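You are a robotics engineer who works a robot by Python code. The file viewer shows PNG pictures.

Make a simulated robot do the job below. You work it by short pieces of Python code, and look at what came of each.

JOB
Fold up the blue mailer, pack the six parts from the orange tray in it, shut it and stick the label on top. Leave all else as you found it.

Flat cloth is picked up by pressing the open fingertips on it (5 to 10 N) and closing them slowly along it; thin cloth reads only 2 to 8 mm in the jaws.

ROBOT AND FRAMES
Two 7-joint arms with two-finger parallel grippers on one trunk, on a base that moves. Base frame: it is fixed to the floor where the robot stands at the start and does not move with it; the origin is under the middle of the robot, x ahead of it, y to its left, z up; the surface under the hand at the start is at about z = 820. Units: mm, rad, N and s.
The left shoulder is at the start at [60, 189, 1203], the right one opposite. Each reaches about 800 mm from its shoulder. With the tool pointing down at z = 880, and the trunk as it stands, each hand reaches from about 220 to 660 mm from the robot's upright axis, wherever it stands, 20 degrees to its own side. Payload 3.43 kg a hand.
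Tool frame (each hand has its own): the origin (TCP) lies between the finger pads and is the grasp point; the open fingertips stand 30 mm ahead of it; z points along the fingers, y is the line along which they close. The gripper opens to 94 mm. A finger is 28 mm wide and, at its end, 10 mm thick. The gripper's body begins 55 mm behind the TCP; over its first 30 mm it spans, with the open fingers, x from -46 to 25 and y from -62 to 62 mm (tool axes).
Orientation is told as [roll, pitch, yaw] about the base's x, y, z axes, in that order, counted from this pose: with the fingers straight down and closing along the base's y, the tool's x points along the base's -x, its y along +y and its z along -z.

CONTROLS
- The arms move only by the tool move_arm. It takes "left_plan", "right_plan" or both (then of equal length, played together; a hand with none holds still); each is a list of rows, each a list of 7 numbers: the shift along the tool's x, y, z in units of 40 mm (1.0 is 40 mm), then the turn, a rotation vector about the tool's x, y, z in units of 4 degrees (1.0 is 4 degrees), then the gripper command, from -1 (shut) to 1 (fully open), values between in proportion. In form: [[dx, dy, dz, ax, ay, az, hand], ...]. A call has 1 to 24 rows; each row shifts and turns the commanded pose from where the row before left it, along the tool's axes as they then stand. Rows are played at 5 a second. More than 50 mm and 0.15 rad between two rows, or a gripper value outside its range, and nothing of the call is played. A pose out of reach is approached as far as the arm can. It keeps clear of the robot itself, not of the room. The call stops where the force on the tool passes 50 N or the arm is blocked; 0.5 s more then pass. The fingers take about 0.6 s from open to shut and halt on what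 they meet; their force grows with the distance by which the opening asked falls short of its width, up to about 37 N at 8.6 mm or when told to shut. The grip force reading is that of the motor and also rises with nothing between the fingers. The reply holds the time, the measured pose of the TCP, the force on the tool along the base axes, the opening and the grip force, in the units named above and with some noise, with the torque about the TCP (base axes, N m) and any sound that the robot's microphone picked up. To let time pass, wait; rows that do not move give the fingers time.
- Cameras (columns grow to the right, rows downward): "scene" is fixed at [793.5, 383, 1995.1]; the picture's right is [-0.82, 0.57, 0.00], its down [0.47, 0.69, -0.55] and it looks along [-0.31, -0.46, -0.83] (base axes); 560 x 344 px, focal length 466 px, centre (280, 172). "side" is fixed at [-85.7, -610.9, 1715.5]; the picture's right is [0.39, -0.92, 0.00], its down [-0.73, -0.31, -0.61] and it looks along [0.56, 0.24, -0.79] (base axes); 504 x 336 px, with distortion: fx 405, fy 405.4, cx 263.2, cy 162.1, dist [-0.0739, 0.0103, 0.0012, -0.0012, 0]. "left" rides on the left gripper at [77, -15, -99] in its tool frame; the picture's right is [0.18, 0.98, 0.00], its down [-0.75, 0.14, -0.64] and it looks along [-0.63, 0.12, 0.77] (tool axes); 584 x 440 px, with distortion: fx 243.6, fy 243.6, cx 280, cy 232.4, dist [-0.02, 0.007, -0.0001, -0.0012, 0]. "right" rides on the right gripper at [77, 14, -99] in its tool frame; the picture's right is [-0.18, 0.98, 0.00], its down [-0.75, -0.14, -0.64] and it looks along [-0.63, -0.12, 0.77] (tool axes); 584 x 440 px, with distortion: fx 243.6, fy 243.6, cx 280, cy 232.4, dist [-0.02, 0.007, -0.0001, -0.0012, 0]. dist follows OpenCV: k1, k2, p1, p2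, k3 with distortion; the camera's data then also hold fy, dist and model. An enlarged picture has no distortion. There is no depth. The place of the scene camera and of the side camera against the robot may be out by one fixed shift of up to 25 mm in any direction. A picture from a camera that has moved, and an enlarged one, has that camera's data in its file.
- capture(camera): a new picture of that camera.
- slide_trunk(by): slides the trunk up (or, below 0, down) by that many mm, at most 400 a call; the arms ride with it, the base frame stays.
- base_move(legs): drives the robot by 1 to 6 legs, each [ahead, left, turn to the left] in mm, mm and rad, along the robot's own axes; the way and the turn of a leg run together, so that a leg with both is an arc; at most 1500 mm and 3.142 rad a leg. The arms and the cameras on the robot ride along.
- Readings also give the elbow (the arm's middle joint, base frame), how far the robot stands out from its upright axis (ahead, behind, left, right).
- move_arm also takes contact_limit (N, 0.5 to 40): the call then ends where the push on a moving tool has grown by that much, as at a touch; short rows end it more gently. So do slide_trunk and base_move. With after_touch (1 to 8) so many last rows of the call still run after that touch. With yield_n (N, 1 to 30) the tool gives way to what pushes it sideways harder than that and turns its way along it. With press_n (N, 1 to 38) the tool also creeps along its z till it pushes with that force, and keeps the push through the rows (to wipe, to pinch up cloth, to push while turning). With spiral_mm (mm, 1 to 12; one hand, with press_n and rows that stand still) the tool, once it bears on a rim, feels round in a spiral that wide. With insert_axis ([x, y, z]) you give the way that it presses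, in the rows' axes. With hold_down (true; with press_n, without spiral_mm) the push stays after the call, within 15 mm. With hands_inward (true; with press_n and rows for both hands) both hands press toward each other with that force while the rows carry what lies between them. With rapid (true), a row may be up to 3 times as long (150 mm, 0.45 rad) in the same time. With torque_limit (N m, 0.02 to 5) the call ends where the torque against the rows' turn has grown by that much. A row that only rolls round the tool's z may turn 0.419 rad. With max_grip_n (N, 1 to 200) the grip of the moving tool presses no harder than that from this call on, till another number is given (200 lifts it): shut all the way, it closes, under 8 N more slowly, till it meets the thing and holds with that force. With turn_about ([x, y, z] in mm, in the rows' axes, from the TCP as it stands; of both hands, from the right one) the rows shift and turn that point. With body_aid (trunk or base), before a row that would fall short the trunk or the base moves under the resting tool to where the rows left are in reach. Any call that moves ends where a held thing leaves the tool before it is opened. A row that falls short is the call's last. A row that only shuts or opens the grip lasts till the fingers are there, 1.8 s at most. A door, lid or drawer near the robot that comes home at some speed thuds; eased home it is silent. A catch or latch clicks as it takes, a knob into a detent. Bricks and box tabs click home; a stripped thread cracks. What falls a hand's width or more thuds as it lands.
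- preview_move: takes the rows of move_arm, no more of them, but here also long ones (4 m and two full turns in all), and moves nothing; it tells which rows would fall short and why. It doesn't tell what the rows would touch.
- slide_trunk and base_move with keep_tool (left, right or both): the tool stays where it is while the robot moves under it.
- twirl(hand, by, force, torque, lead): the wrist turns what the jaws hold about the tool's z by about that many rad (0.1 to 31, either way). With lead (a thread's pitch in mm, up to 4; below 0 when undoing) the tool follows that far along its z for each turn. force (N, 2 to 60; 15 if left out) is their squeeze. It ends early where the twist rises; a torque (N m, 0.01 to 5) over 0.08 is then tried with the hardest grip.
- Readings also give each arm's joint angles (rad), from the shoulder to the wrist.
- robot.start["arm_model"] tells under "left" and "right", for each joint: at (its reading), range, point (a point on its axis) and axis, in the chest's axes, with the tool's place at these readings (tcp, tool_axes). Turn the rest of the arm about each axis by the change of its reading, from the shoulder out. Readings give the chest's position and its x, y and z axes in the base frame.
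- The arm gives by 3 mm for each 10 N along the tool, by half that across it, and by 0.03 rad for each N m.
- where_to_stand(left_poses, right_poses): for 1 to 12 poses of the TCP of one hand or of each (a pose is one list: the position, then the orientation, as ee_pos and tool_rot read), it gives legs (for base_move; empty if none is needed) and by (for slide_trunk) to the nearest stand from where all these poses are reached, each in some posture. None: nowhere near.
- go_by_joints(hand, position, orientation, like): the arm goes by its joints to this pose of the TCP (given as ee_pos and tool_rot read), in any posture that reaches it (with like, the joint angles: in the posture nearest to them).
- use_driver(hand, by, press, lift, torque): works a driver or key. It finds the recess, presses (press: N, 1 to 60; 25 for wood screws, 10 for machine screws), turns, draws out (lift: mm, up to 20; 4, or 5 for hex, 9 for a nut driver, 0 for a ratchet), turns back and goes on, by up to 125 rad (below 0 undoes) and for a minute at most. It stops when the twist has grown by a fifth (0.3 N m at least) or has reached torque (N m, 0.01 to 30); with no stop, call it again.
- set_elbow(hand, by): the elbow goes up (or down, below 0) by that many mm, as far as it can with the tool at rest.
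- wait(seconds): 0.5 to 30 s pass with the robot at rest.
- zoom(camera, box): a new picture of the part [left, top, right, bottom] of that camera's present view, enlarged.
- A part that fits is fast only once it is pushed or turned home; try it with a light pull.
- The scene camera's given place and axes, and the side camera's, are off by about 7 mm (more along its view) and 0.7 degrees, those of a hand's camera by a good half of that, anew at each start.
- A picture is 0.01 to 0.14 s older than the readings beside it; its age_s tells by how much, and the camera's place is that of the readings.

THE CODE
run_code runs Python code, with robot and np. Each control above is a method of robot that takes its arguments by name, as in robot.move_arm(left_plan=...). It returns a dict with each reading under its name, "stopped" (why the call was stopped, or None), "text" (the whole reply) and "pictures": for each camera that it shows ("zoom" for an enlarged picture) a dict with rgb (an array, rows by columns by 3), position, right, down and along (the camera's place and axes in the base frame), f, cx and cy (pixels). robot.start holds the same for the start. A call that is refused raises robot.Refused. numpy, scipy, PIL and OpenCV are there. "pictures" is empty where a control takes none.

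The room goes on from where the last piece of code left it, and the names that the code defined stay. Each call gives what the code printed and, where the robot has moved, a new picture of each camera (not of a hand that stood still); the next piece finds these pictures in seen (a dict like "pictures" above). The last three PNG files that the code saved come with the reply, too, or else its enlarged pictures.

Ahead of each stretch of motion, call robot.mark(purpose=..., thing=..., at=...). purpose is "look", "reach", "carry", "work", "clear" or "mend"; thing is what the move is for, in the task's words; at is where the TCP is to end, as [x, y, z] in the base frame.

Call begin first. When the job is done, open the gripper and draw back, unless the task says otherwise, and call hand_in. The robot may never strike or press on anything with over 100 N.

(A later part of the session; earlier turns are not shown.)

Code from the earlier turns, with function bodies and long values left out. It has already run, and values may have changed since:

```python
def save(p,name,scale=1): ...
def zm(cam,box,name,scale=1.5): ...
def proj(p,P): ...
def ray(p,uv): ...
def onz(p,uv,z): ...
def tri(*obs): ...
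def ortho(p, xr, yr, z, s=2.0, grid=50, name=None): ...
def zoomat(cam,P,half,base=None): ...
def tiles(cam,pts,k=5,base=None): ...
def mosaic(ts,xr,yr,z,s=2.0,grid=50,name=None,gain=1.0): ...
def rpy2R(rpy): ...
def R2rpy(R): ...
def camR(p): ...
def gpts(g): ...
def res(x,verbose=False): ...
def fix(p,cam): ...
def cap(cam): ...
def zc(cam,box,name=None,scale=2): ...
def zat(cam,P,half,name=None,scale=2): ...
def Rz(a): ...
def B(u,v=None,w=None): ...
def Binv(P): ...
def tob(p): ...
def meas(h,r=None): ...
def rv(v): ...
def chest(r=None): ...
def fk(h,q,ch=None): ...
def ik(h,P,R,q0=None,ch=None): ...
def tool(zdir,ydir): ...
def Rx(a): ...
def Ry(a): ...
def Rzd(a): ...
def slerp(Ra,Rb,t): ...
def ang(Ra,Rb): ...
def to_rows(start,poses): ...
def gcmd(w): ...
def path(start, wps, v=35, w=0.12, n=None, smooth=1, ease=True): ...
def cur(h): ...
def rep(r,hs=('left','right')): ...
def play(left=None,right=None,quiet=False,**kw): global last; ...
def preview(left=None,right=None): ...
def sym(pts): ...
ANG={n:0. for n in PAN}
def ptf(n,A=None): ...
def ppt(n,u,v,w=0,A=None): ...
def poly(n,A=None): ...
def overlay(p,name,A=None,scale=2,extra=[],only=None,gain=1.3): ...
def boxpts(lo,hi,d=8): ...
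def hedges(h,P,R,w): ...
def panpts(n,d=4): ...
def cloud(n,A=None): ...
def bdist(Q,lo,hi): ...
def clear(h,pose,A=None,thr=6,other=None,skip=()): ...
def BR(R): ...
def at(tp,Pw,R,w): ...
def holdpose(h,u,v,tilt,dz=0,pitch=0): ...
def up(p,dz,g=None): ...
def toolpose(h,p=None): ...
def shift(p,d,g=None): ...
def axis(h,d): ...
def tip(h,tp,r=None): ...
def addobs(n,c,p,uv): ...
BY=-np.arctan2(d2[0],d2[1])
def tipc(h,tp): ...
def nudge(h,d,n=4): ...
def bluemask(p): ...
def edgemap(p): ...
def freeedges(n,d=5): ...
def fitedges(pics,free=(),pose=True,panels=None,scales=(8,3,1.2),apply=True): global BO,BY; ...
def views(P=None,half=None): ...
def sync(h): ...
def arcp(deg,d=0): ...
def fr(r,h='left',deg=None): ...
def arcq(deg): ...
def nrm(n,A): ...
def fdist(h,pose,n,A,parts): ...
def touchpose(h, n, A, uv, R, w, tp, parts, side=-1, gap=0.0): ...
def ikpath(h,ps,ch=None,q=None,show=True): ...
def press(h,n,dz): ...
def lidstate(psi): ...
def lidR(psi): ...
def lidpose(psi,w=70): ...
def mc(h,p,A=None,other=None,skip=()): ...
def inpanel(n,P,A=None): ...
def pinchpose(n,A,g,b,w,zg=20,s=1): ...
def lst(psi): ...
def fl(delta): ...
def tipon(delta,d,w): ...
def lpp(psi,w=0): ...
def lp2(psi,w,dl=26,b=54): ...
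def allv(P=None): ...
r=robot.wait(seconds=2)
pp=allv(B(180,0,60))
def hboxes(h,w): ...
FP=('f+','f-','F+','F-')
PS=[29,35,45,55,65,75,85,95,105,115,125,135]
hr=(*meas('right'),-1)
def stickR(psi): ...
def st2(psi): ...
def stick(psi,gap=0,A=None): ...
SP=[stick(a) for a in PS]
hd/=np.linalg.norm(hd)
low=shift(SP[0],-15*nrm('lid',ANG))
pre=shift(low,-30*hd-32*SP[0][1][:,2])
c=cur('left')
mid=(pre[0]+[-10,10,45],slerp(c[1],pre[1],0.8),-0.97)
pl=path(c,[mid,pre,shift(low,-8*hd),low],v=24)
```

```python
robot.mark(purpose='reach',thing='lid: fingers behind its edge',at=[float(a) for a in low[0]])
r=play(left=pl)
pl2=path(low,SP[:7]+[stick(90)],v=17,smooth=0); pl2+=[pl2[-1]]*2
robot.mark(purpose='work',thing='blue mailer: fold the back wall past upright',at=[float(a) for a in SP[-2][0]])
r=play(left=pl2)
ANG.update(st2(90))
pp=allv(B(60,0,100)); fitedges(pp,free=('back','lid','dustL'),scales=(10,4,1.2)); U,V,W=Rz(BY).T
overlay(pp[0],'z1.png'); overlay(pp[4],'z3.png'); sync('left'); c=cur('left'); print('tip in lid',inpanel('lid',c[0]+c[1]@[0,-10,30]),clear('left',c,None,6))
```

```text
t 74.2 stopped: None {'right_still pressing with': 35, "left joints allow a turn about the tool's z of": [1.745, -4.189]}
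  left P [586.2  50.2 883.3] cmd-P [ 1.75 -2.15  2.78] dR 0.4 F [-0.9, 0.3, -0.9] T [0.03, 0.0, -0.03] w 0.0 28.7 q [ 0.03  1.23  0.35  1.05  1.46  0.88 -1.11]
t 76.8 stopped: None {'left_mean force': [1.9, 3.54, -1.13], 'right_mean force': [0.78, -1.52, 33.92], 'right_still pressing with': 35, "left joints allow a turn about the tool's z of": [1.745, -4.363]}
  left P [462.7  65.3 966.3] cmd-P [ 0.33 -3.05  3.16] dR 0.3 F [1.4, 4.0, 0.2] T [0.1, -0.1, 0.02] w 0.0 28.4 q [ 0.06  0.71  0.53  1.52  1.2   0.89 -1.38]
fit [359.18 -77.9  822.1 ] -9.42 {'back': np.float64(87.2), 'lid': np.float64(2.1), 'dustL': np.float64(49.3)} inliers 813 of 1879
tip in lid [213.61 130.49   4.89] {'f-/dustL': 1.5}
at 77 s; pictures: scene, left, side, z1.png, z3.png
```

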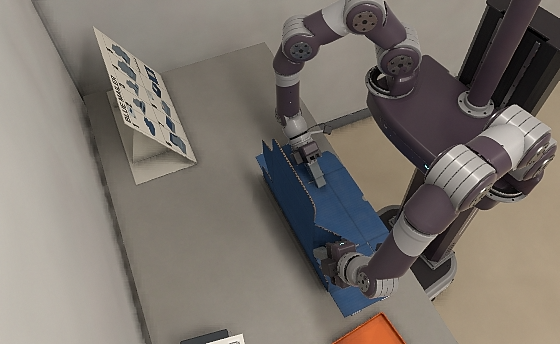

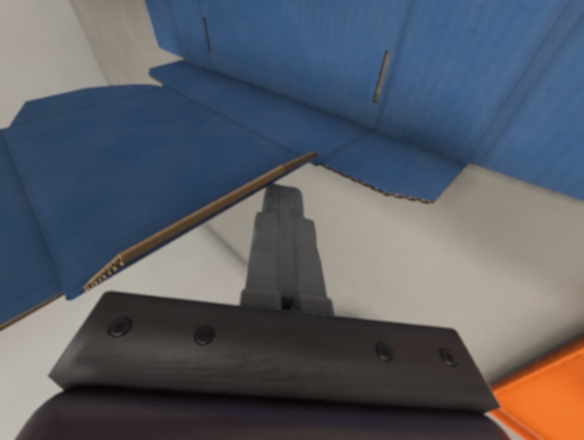

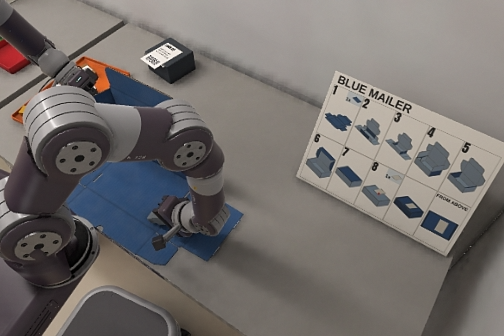

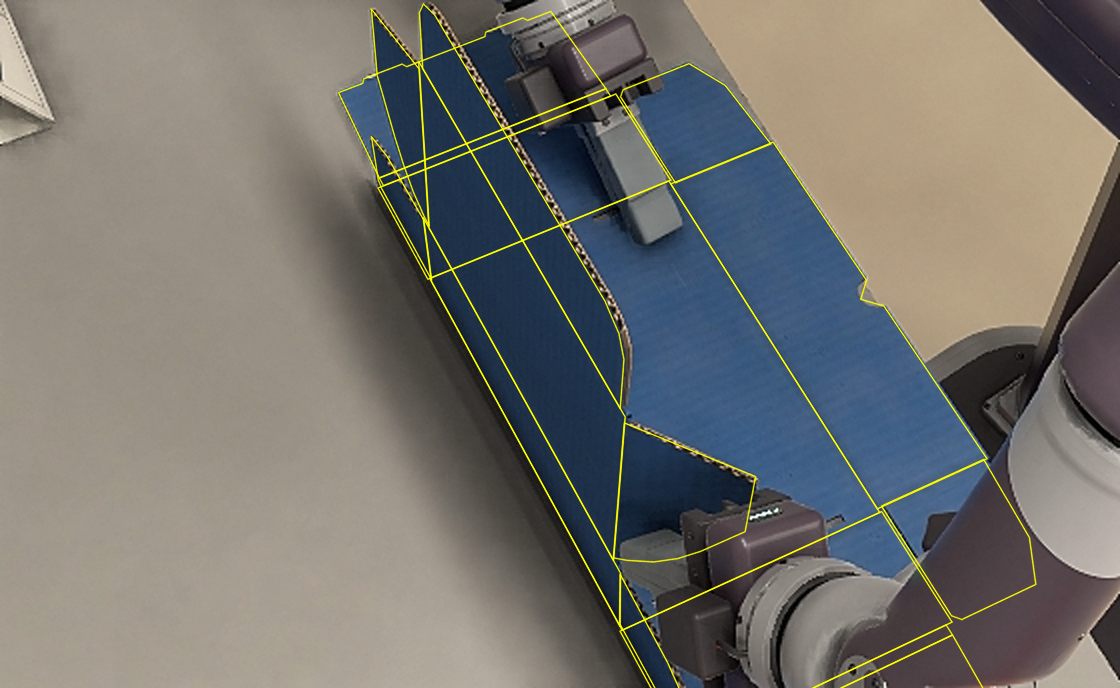

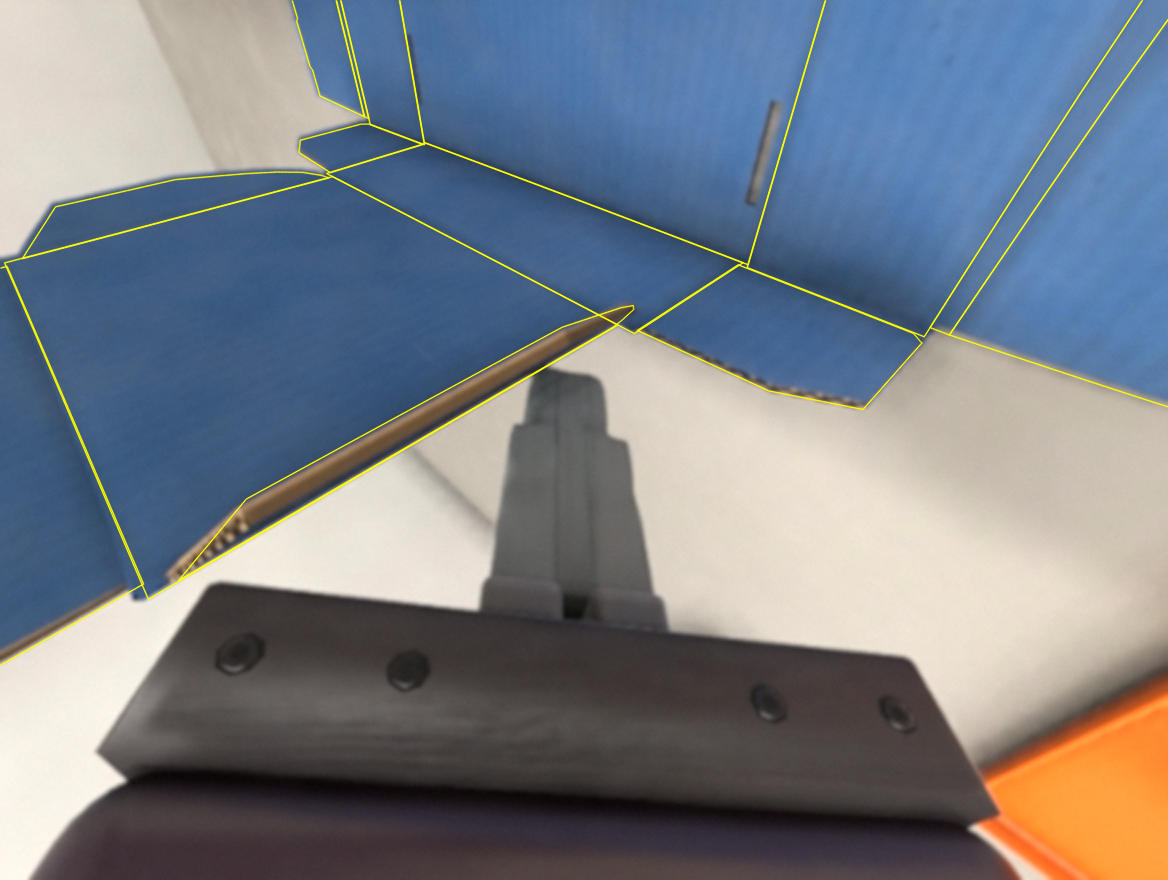

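```python
tpB=np.array([12,-9,29.]); q=inpanel('dustL',c[0]+c[1]@tpB); print(q); GB=q.copy()
def st3(psi): return dict(back=psi,lid=3.5,dustL=float(np.interp(psi,[87,100],[47,40])))
def stick3(psi):
    A=st3(psi); p=at(tpB,ppt('dustL',*GB,A),stickR(psi),0); return (p[0],p[1],-0.97)
print(Binv(stick3(86)[0])-Binv(c[0]))
pl=[stick3(a) for a in(89,93,98,103,108,113,118,122,125,127,128,128,128,128)]
print([mc('left',p,st3(a)) for p,a in zip(pl[::3],(89,103,118,127,128))],clear('left',pl[-1],st3(128),8)); preview(pl)
r=play(left=pl)
ANG.update(st3(128))
pp=allv(B(0,0,100)); fitedges(pp,free=('back','lid','dustL'),scales=(10,4,1.2)); U,V,W=Rz(BY).T
print(np.array(r['left_mean force'])@Rz(BY),Binv(meas('left')[0]+meas('left')[1]@tpB))
overlay(pp[0],'z1.png'); overlay(pp[4],'z3.png')
```

```text
[210.78 139.01  -3.31]
[ 1.55  1.01 -0.37]
['f-/dustL 2', 'f-/dustL 2', 'f-/dustL 2', 'f-/dustL 1', 'f-/dustL 1'] {'f+/dustL': 3.4, 'f-/dustL': 1.2}
every row is in reach
t 79.7 stopped: None {'left_mean force': [2.71, 0.48, 0.3], 'right_mean force': [2.0, -1.09, 34.54], 'right_still pressing with': 35, "left joints allow a turn about the tool's z of": [1.571, -4.712]}
  left P [389.8  75.7 930.8] cmd-P [-1.43  2.43 -2.19] dR 0.3 F [1.8, 0.9, 0.5] T [0.01, -0.03, 0.03] w 0.0 28.4 q [ 0.08  0.69  0.63  1.6   1.11  0.85 -1.57]
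fit [358.68 -77.41 822.1 ] -9.1 {'back': np.float64(126.0), 'lid': np.float64(5.4), 'dustL': np.float64(38.6)} inliers 884 of 2073
[2.6 0.9 0.3] [ -8.03 132.26  91.79]
at 80 s; pictures: scene, left, side, z1.png, z3.png
```

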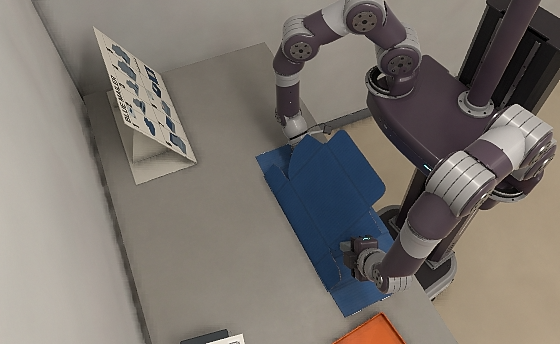

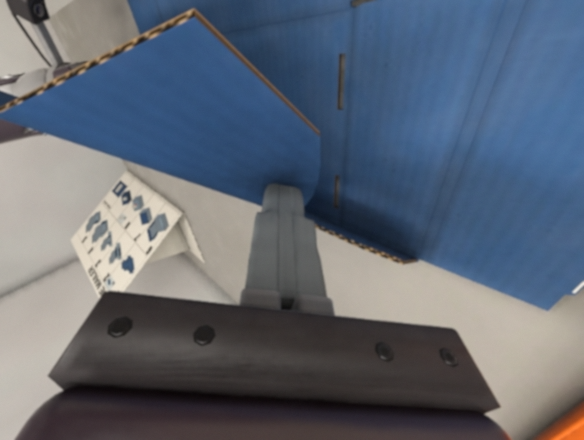

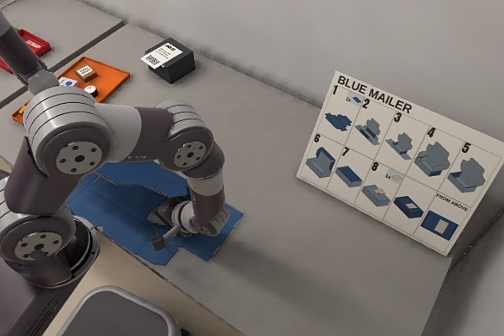

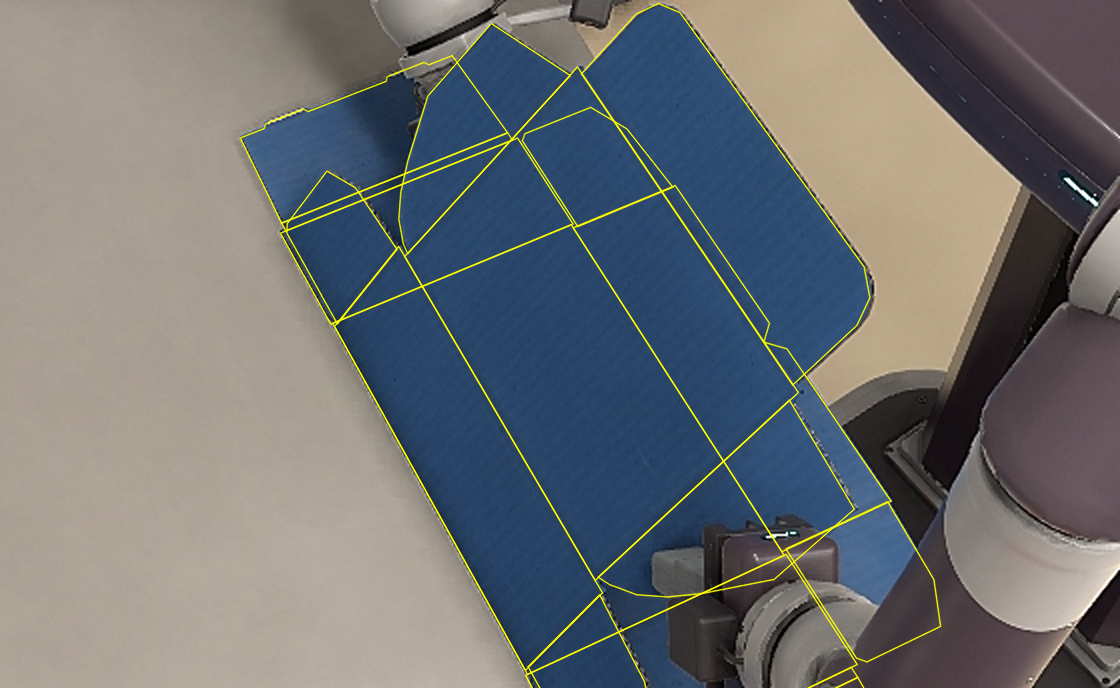

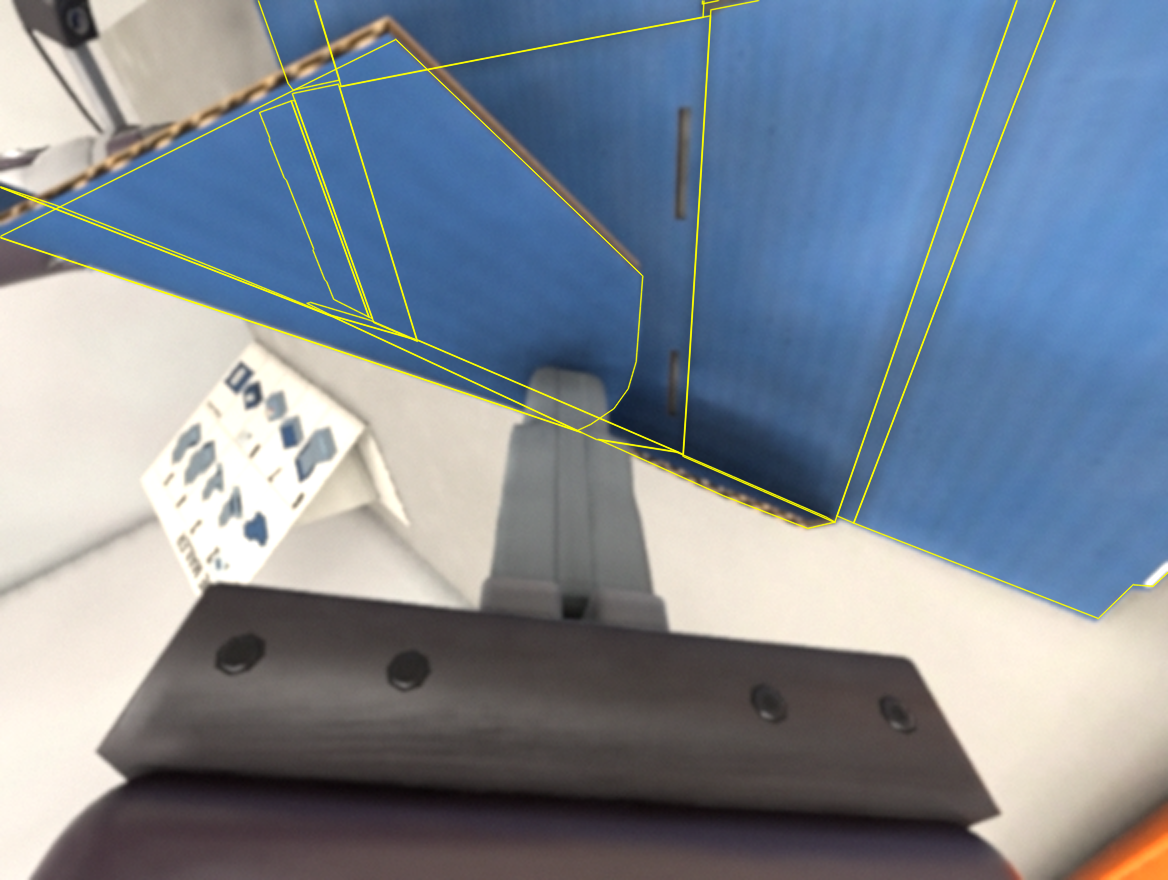

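```python
def mom(r):
    P,R=meas('left',r); X=Binv(P+R@tpB)-[81.5,0,0]; f=np.array(r['left_mean force'] if 'left_mean force' in r else r['left_force'])@Rz(BY)
    return 'polar %.0f F %s M %.3f'%(np.degrees(np.arctan2(X[2],X[0])),f,(f[0]*X[2]-f[2]*X[0])/1000)
r=robot.wait(seconds=2); last=r; print(mom(r))
robot.mark(purpose='clear',thing='back wall: let it spring back slowly',at=[float(a) for a in stick3(70)[0]])
a0=128
for a1 in(108,90,72):
    pl=[stick3(a) for a in np.linspace(a0,a1,5)[1:]]; pl+=[pl[-1]]*3; r=play(left=pl,quiet=True); print(a1,mom(r)); a0=a1
ANG.update(back=75,lid=0,dustL=30)
pp=allv(B(80,0,100)); fitedges(pp,free=('back','lid','dustL'),scales=(15,8,4,1.2)); U,V,W=Rz(BY).T
overlay(pp[0],'z1.png'); overlay(pp[4],'z3.png'); sync('left'); print(clear('left',cur('left'),None,20))
```

```text
polar 134 F [ 2.    1.54 -0.01] M 0.183
108 polar 114 F [ 0.94  1.4  -0.2 ] M 0.102
90 polar 98 F [0.49 0.72 0.51] M 0.071
72 polar 80 F [ 0.34  0.5  -0.08] M 0.045
fit [358.71 -77.43 822.1 ] -9.12 {'back': np.float64(77.6), 'lid': np.float64(3.2), 'dustL': np.float64(31.3)} inliers 728 of 1885
{'f-/lid': 14.3, 'f+/dustL': 8.6, 'f-/dustL': 2.5, 'F+/dustL': 10.9, 'F-/dustL': 2.2, 'body/dustL': 0.7}
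at 86 s; pictures: scene, left, side, z1.png, z3.png
```

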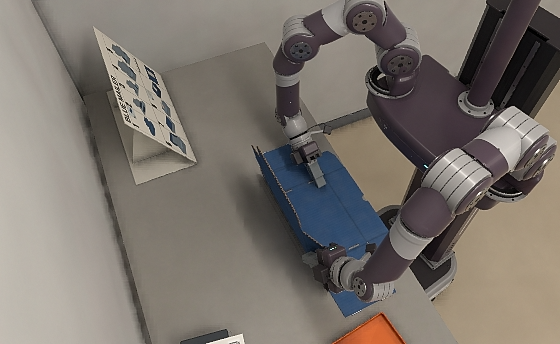

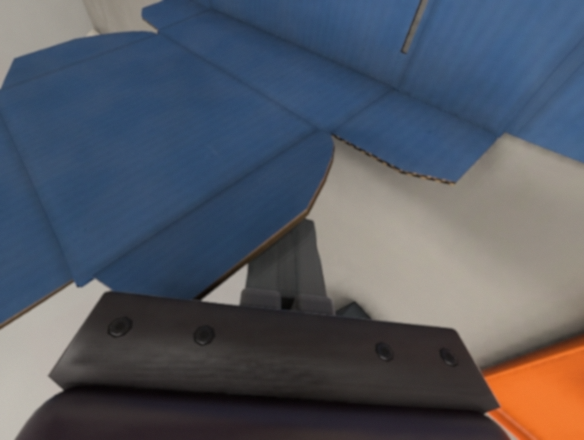

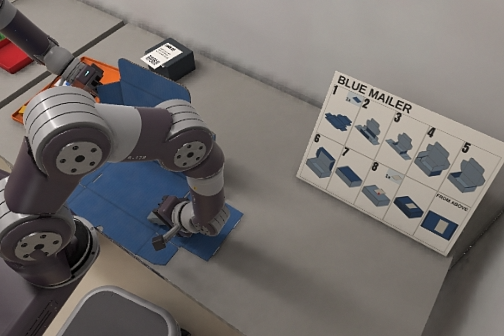

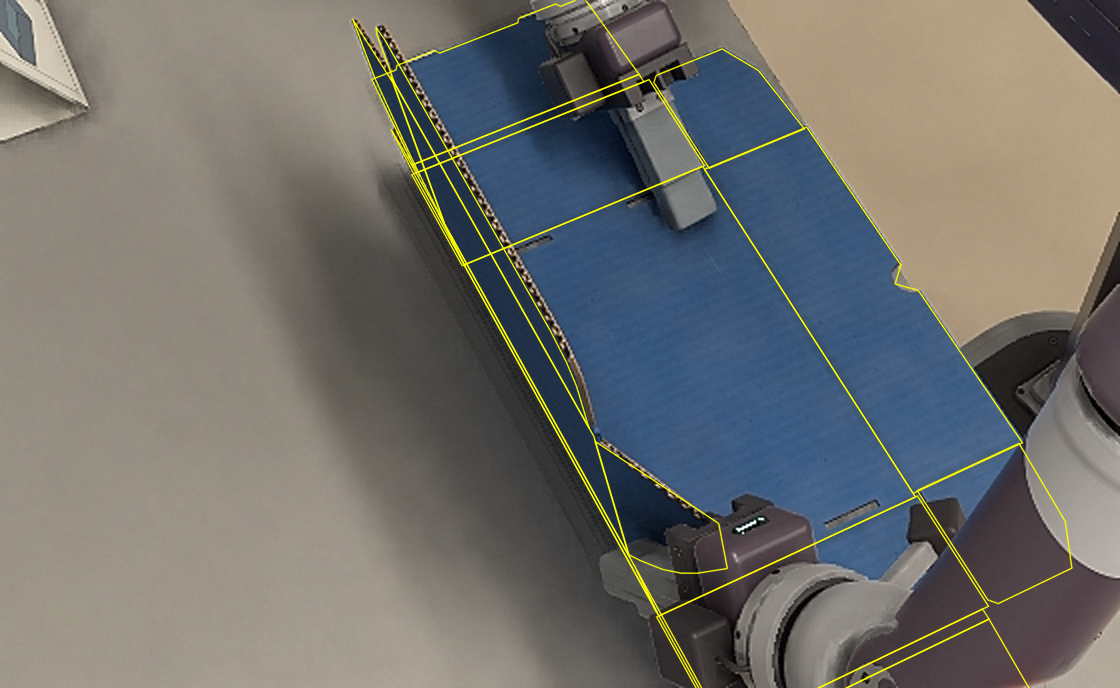

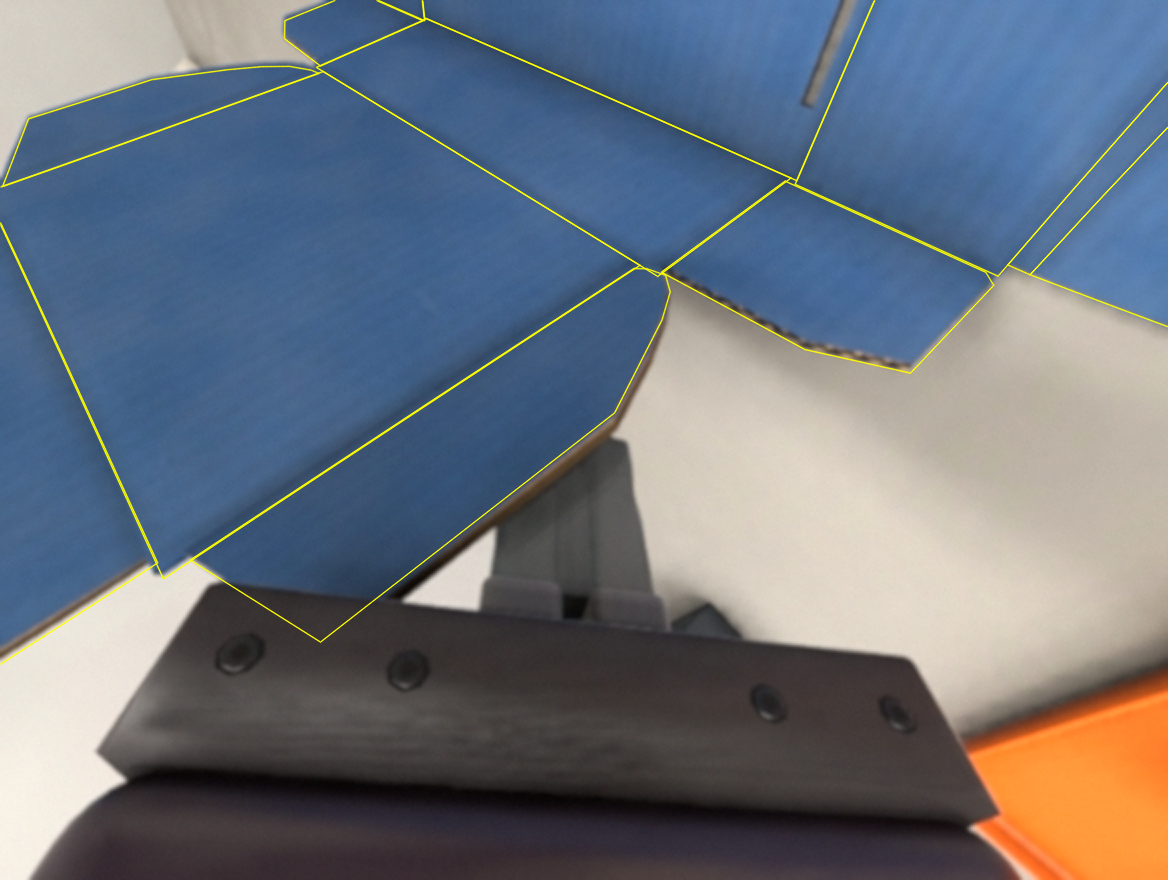

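```python
PC=zc('scene',[370,150,530,310],'z1.png'); print(PC['f'],PC['cx'],PC['cy'])
mosaic([cap('scene')],(100,520),(-420,300),821,1.5,name='o1.png',gain=1.3);
```

```text
1001.1 -42.0 47.3
at 86 s; pictures: z1.png, o1.png
```

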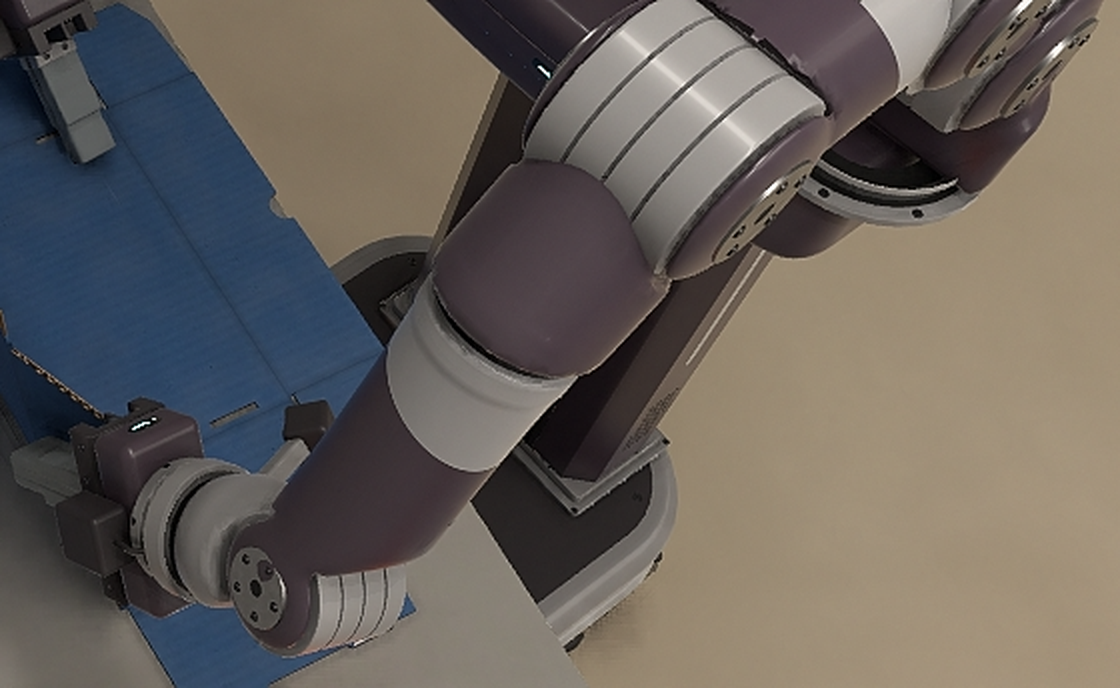

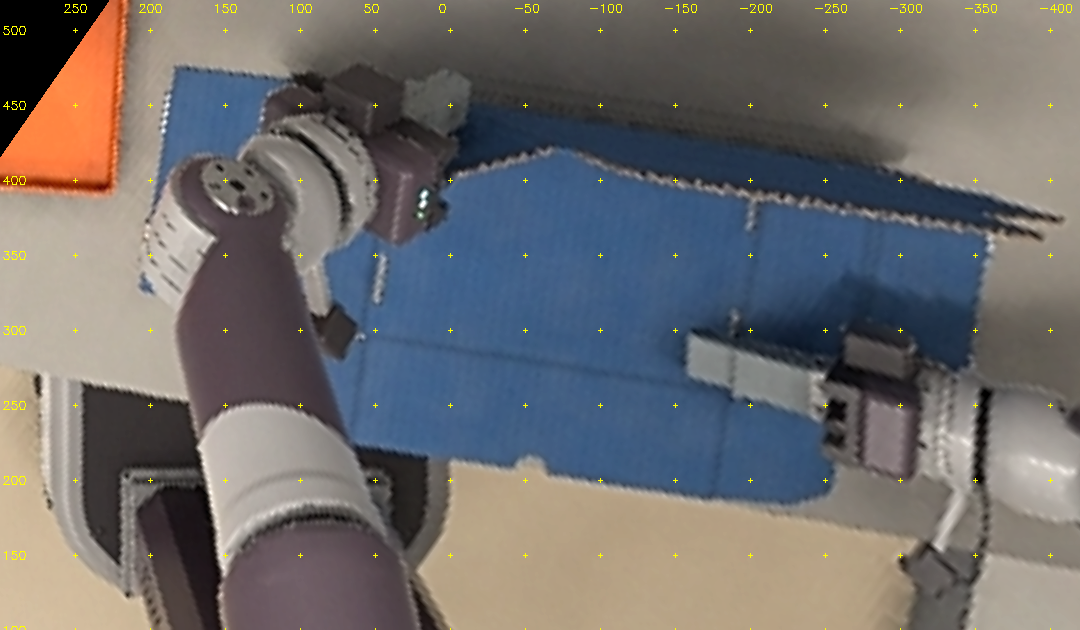

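```python
def st3(psi): return dict(back=psi,lid=float(np.interp(psi,[80,130,165,176],[3,5,4,2])),dustL=float(np.interp(psi,[77,100,163,170,176],[36,39,38,28,12])))
def stickR(psi):
    ks=[29,60,90,120,140,176]
    z=[np.interp(psi,ks,a) for a in zip((0.38,-0.71,-0.60),(0.29,-0.71,-0.64),(0.13,-0.71,-0.69),(0.0,-0.70,-0.71),(0.0,-0.64,-0.77),(0.05,-0.5,-0.86))]
    return tool(Rz(BY)@np.array(z),Rz(BY)@np.array([np.interp(psi,ks,[-0.1,.1,.2,.3,.3,.2]),0.6,-0.8]))
def stick4(psi):
    A=st3(psi); p=touchpose('left','dustL',A,(GB[0],GB[1]-3),stickR(psi),0,(float(np.interp(psi,[100,160],[12,0])),float(np.interp(psi,[100,160],[-9,6])),30),('f+','f-'),gap=-1)
    return (p[0],p[1],-0.97)
PS=[80,90,105,120,135,150,160,168,176]; SP=[stick4(a) for a in PS]; ikpath('left',SP)
for a,p in zip(PS,SP): print(a,clear('left',p,st3(a),5))
hp=holdpose('right',-10,-222,42,dz=9); hp=(hp[0],hp[1],-0.97); print(ik('right',hp[0],hp[1]))
for a in(150,165,176): print(a,clear('right',shift(hp,[0,0,-10]),st3(a),12,skip=('inR','spineR','outR')))
print(Binv(cur('left')[0]))
```

```text
[ 96. 160. 145.] [ 0.06  0.73  0.54  1.47  1.24  0.89 -1.35] 0.0
   [ 74. 159. 145.] [ 0.07  0.7   0.55  1.51  1.19  0.89 -1.37] 0.0
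   [ 43. 157. 137.] [ 0.07  0.66  0.59  1.57  1.15  0.88 -1.45] 0.0
   [ 13. 155. 123.] [ 0.07  0.66  0.63  1.6   1.11  0.87 -1.53] 0.0
   [-14. 153. 103.] [ 0.06  0.62  0.71  1.65  1.18  0.76 -1.64] 0.0
   [-36. 149.  78.] [ 0.03  0.59  0.81  1.67  1.31  0.66 -1.74] 0.0
   [-46. 146.  58.] [-0.    0.59  0.89  1.64  1.43  0.6  -1.82] 0.0
   [-49. 145.  42.] [-0.02  0.61  0.93  1.6   1.51  0.56 -1.85] 0.0
   [-50. 146.  32.] [-0.04  0.61  0.97  1.58  1.57  0.53 -1.87] 0.0
80 {'f+/dustL': 4.7, 'f-/dustL': -0.9, 'F-/dustL': 0.7, 'body/dustL': 4.5}
90 {'f+/dustL': 4.2, 'f-/dustL': -0.9, 'F-/dustL': 4.2}
105 {'f+/dustL': 3.2, 'f-/dustL': -0.2}
120 {'f+/dustL': 1.8, 'f-/dustL': -0.2}
135 {'f+/dustL': 2.0, 'f-/dustL': -0.2}
150 {'f+/dustL': 1.3, 'f-/dustL': -0.2}
160 {'f-/lid': 4.4, 'f+/dustL': 0.5, 'f-/dustL': -0.2}
168 {'f-/lid': 4.2, 'f+/dustL': 0.0, 'f-/dustL': -0.2}
176 {'f+/outL': 0.2, 'f+/dustL': -0.8, 'f-/dustL': 1.9, 'f+/table': 0.3}
(array([ 0.83,  0.69,  1.04,  1.19,  0.74,  0.88, -1.35]), np.float64(0.0003571192177644413))
150 {'f+/table': 7.7, 'f-/table': 0.0}
165 {'f+/table': 7.7, 'f-/table': 0.0}
176 {'f+/table': 7.7, 'f-/table': 0.0}
[108.72 158.18 144.8 ]
at 86 s; pictures: none, as the robot has not moved
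```

```python
sync('right'); cr=cur('right'); hq=up(hp,12)
robot.mark(purpose='reach',thing='blue mailer: hold it by the right side flap',at=[float(a) for a in hp[0]])
pr=path(cr,[up(cr,30),up(hq,14),hq],n=8); r=play(right=pr)
sync('right'); dz=tip('right',(0,-10,30))[2]+1; print(dz); r=press('right',30,dz)
sync('left'); c=cur('left')
pl=path(c,SP[1:6],v=17,smooth=0); pl+=[pl[-1]]*3
robot.mark(purpose='work',thing='blue mailer: break the back crease by folding it flat',at=[float(a) for a in SP[-1][0]])
r=play(left=pl); print(mom(r))
ANG.update(st3(150))
pp=allv(B(-30,0,60)); fitedges(pp,free=('back','lid','dustL'),scales=(10,4,1.2)); U,V,W=Rz(BY).T
overlay(pp[0],'z1.png'); overlay(pp[4],'z3.png'); sync('left'); print(clear('left',cur('left'),None,6))
```

```text
t 88.2 stopped: None {"right joints allow a turn about the tool's z of": [4.538, -1.745]}
  right P [ 310.3 -306.2  866.6] cmd-P [ 1.35 -1.32  5.49] dR 1.2 F [-0.1, 0.5, -1.3] T [0.01, 0.02, -0.01] w 0.0 28.2 q [ 0.83  0.64  1.04  1.25  0.75  0.85 -1.36]
16.254865811583386
t 89.3 stopped: None {'right_still pressing with': 30, "right joints allow a turn about the tool's z of": [4.538, -1.745]}
  right P [ 310.1 -305.7  847.9] cmd-P [ 0.38 -0.16 -0.4 ] dR 1.1 F [-0.6, 1.8, 37.0] T [0.53, -0.04, 0.1] w 0.0 27.9 q [ 0.84  0.73  1.03  1.18  0.75  0.86 -1.38]
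t 92.2 stopped: None {'left_mean force': [2.68, 1.01, 2.49], 'right_mean force': [0.5, 1.14, 28.98], 'right_still pressing with': 30, "left joints allow a turn about the tool's z of": [1.571, -4.887]}
  left P [348.2  77.1 899.7] cmd-P [-1.34 -1.29  0.06] dR 0.3 F [2.0, 0.9, 2.5] T [-0.01, 0.0, 0.07] w 0.0 28.4 q [ 0.04  0.59  0.82  1.66  1.31  0.67 -1.75]
polar 156 F [2.49 1.42 2.49] M 0.466
fit [353.08 -79.01 822.1 ] -7.06 {'back': np.float64(138.1), 'lid': np.float64(13.3), 'dustL': np.float64(51.8)} inliers 912 of 2122
{'f+/dustL': 3.5, 'f-/dustL': 0.0}
at 92 s; pictures: scene, right, left, side, z1.png, z3.png
```

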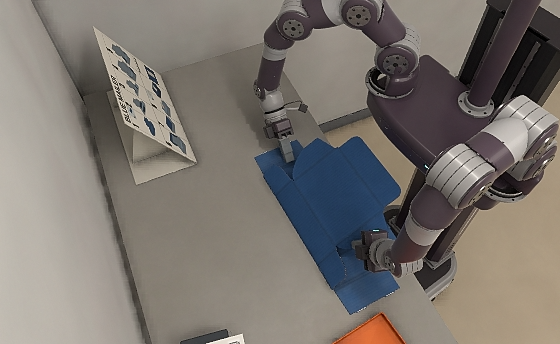

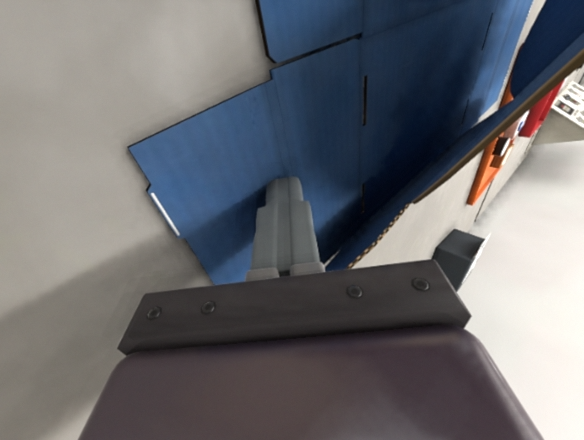

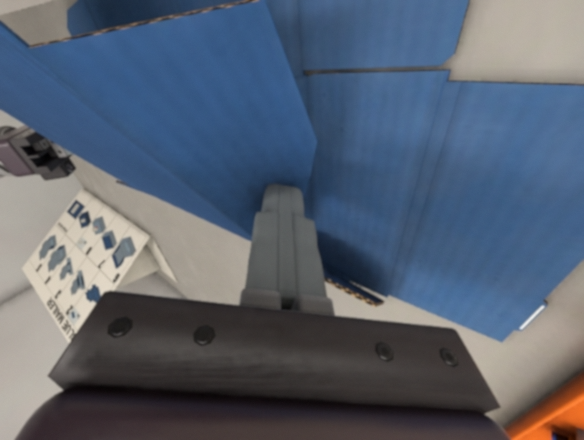

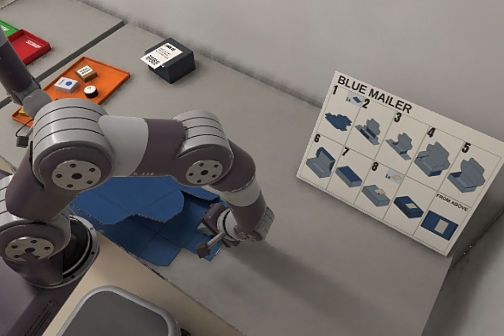

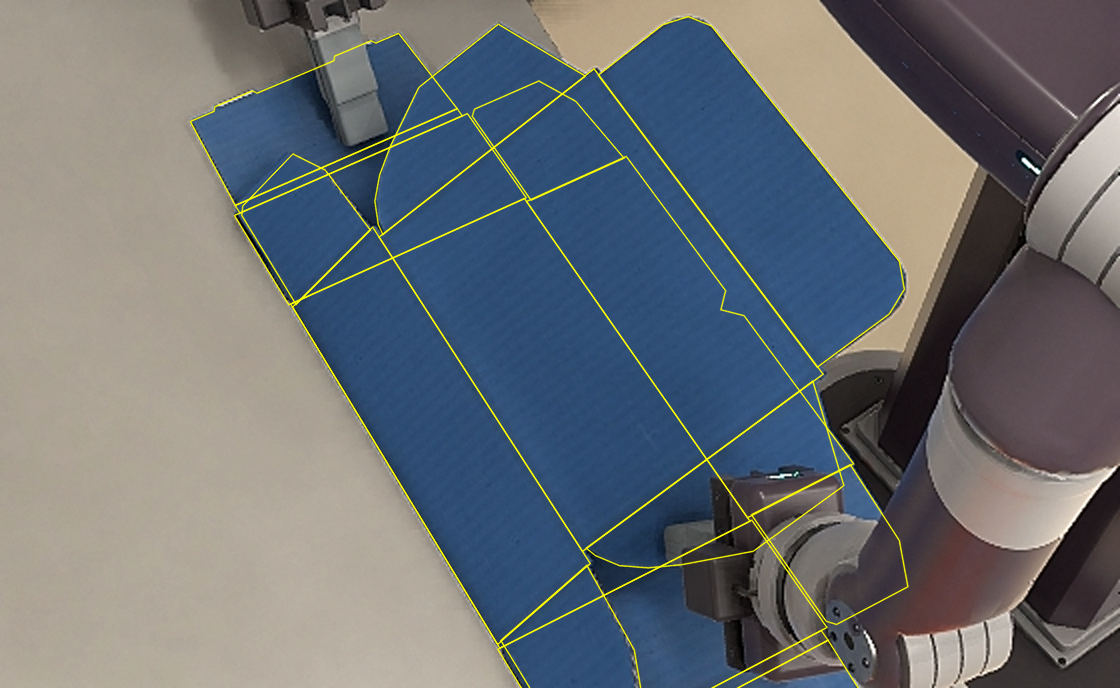

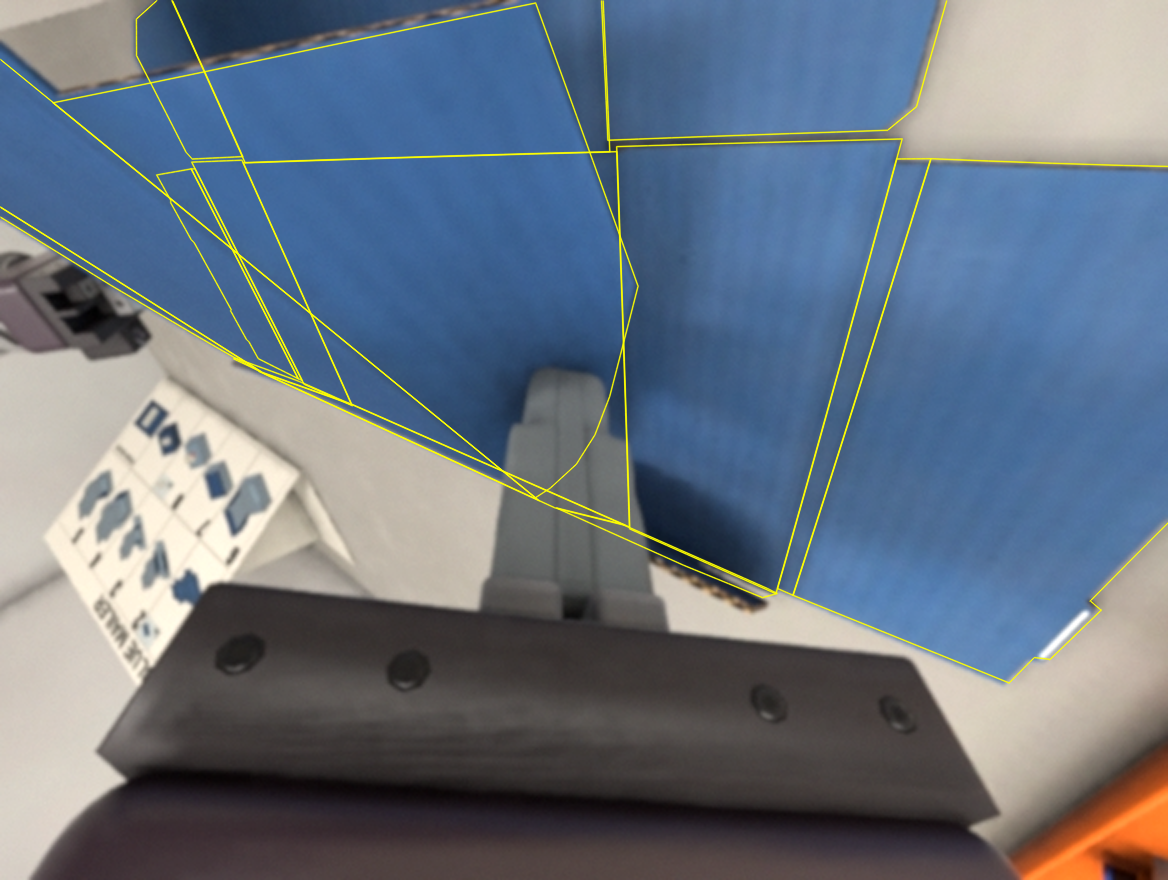

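```python
pp=[zat('scene',B(50,160,20),45),zat('scene',B(50,-160,20),45),cap('left'),cap('right'),zat('scene',B(-30,200,0),60),zat('scene',B(-30,-220,0),60)]
fitedges(pp,free=('back',),panels=['earBL','earBR','outL','inL','outR','inR','earFL','earFR'],scales=(4,1.2))
overlay(pp[0],'z1.png'); overlay(pp[1],'z2.png'); overlay(pp[2],'z3.png',only=['earBL','outL'])
```

```text
fit [353.21 -79.77 822.1 ] -7.05 {'back': np.float64(137.7)} inliers 503 of 1028
at 92 s; pictures: z1.png, z2.png, z3.png
```

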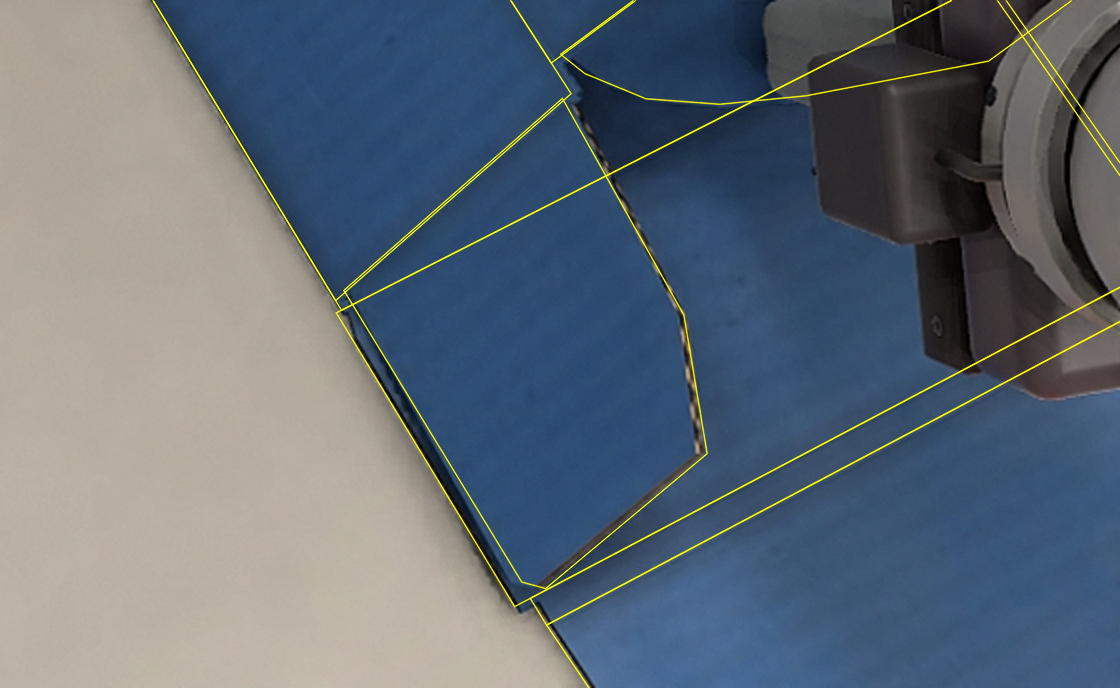

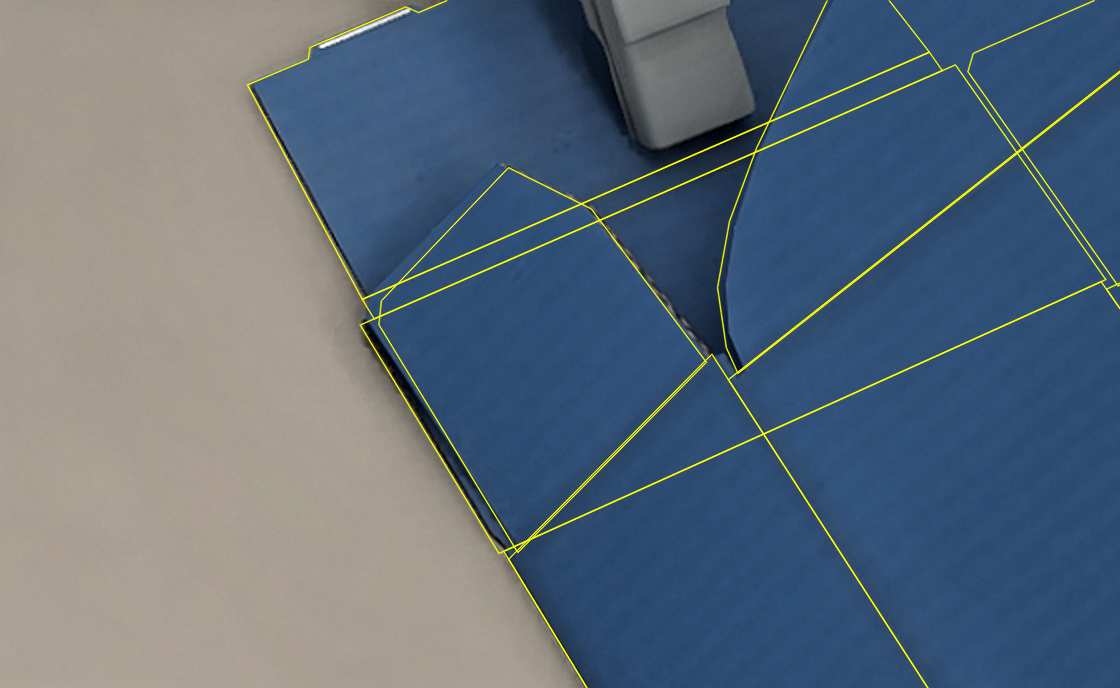

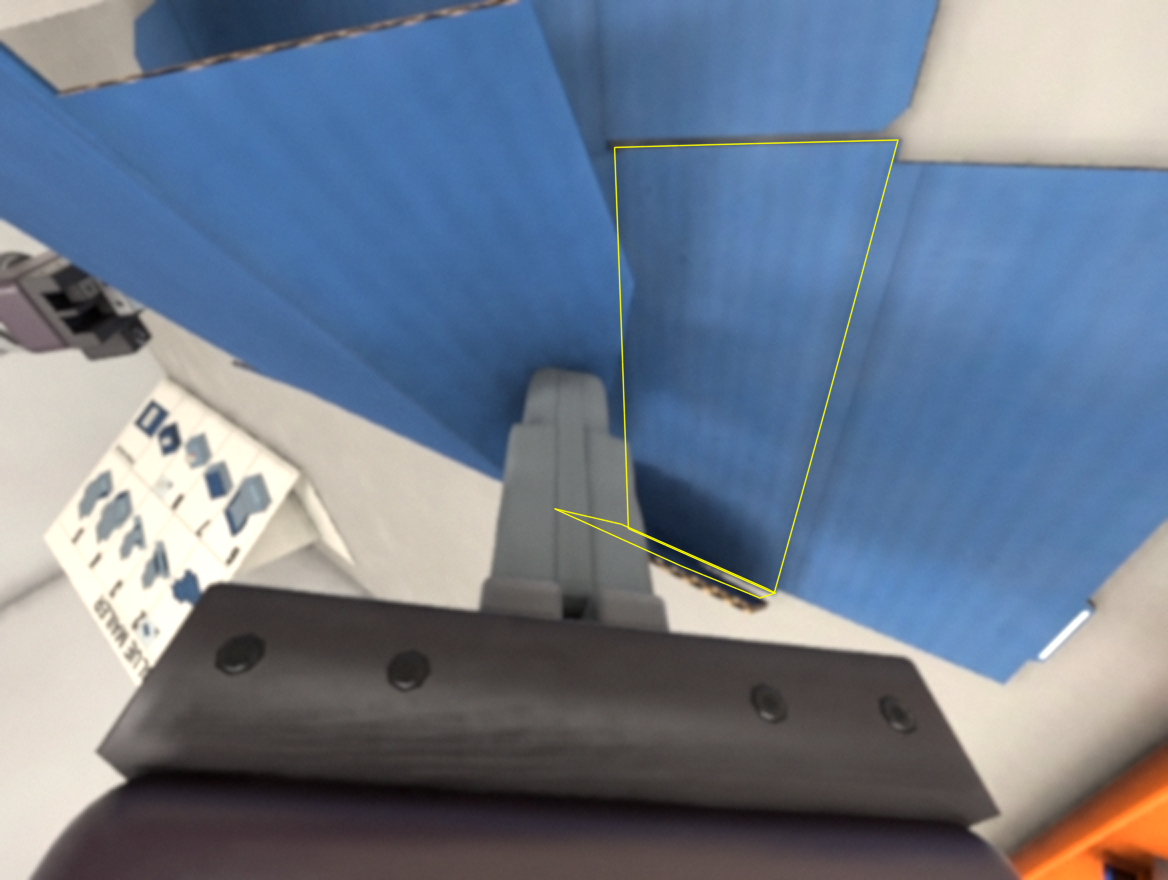

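```python
def st4(psi): return dict(back=psi,lid=float(np.interp(psi,[55,80,130],[-1,2,6])),dustL=float(np.interp(psi,[50,77,100,135],[44,42,40,42])))
def stick5(psi):
    A=st4(psi); p=touchpose('left','dustL',A,(GB[0]+float(np.interp(psi,[55,90],[10,0])),GB[1]),stickR(psi),0,(float(np.interp(psi,[60,100,160],[4,12,0])),float(np.interp(psi,[100,160],[-9,6])),30),FP,gap=0)
    return (p[0],p[1],-0.97)
sync('left'); c=cur('left'); PS=[132,120,105,90,78,68,58,50]; SP=[stick5(a) for a in PS]
for a,p in zip(PS,SP): print(a,mc('left',p,st4(a)),clear('left',p,st4(a),6))
pl=path(c,SP,v=17,smooth=0); pl+=[pl[-1]]*2; preview(pl)
robot.mark(purpose='clear',thing='back wall: let it spring back slowly',at=[float(a) for a in SP[-1][0]])
r=play(left=pl)
ANG.update(back=62,lid=0,dustL=28)
pp=allv(B(100,0,100)); fitedges(pp,free=('back','lid','dustL'),scales=(15,8,4,1.2)); U,V,W=Rz(BY).T
overlay(pp[0],'z1.png'); overlay(pp[4],'z3.png'); sync('left'); print(clear('left',cur('left'),None,20))
PC=zc('scene',[420,0,560,110],'z2.png')
```

```text
132 f-/dustL 1 {'f+/dustL': 3.9, 'f-/dustL': 0.8}
120 f-/dustL 0 {'f+/dustL': 3.2, 'f-/dustL': 0.3}
105 f-/dustL 0 {'f+/dustL': 3.7, 'f-/dustL': 0.1}
90 f-/dustL 0 {'f+/dustL': 6.0, 'f-/dustL': 0.3}
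78 f-/dustL 0 {'f-/dustL': 0.1, 'F-/dustL': 3.0}
68 F-/dustL 0 {'f-/dustL': 0.6, 'F-/dustL': 0.4}
58 F-/dustL 0 {'f-/dustL': 2.0, 'F-/dustL': 0.1}
50 F-/dustL 0 {'f-/dustL': 3.5, 'F-/dustL': 0.2}
every row is in reach
t 95.6 stopped: None {'left_mean force': [0.8, 0.33, -0.06], 'right_mean force': [0.67, 0.87, 31.27], 'right_still pressing with': 30, "left joints allow a turn about the tool's z of": [2.094, -4.363]}
  left P [531.   64.8 945.1] cmd-P [0.41 2.2  1.53] dR 0.2 F [-0.3, 0.1, -0.4] T [-0.07, 0.01, -0.01] w 0.0 28.2 q [ 0.07  0.83  0.57  1.3   1.44  0.87 -1.28]
fit [353.55 -79.26 822.1 ] -7.16 {'back': np.float64(64.8), 'lid': np.float64(2.1), 'dustL': np.float64(28.0)} inliers 765 of 1737
{'F-/dustL': 15.4, 'body/dustL': -0.6}
at 96 s; pictures: scene, left, side, z1.png, z3.png, z2.png
```

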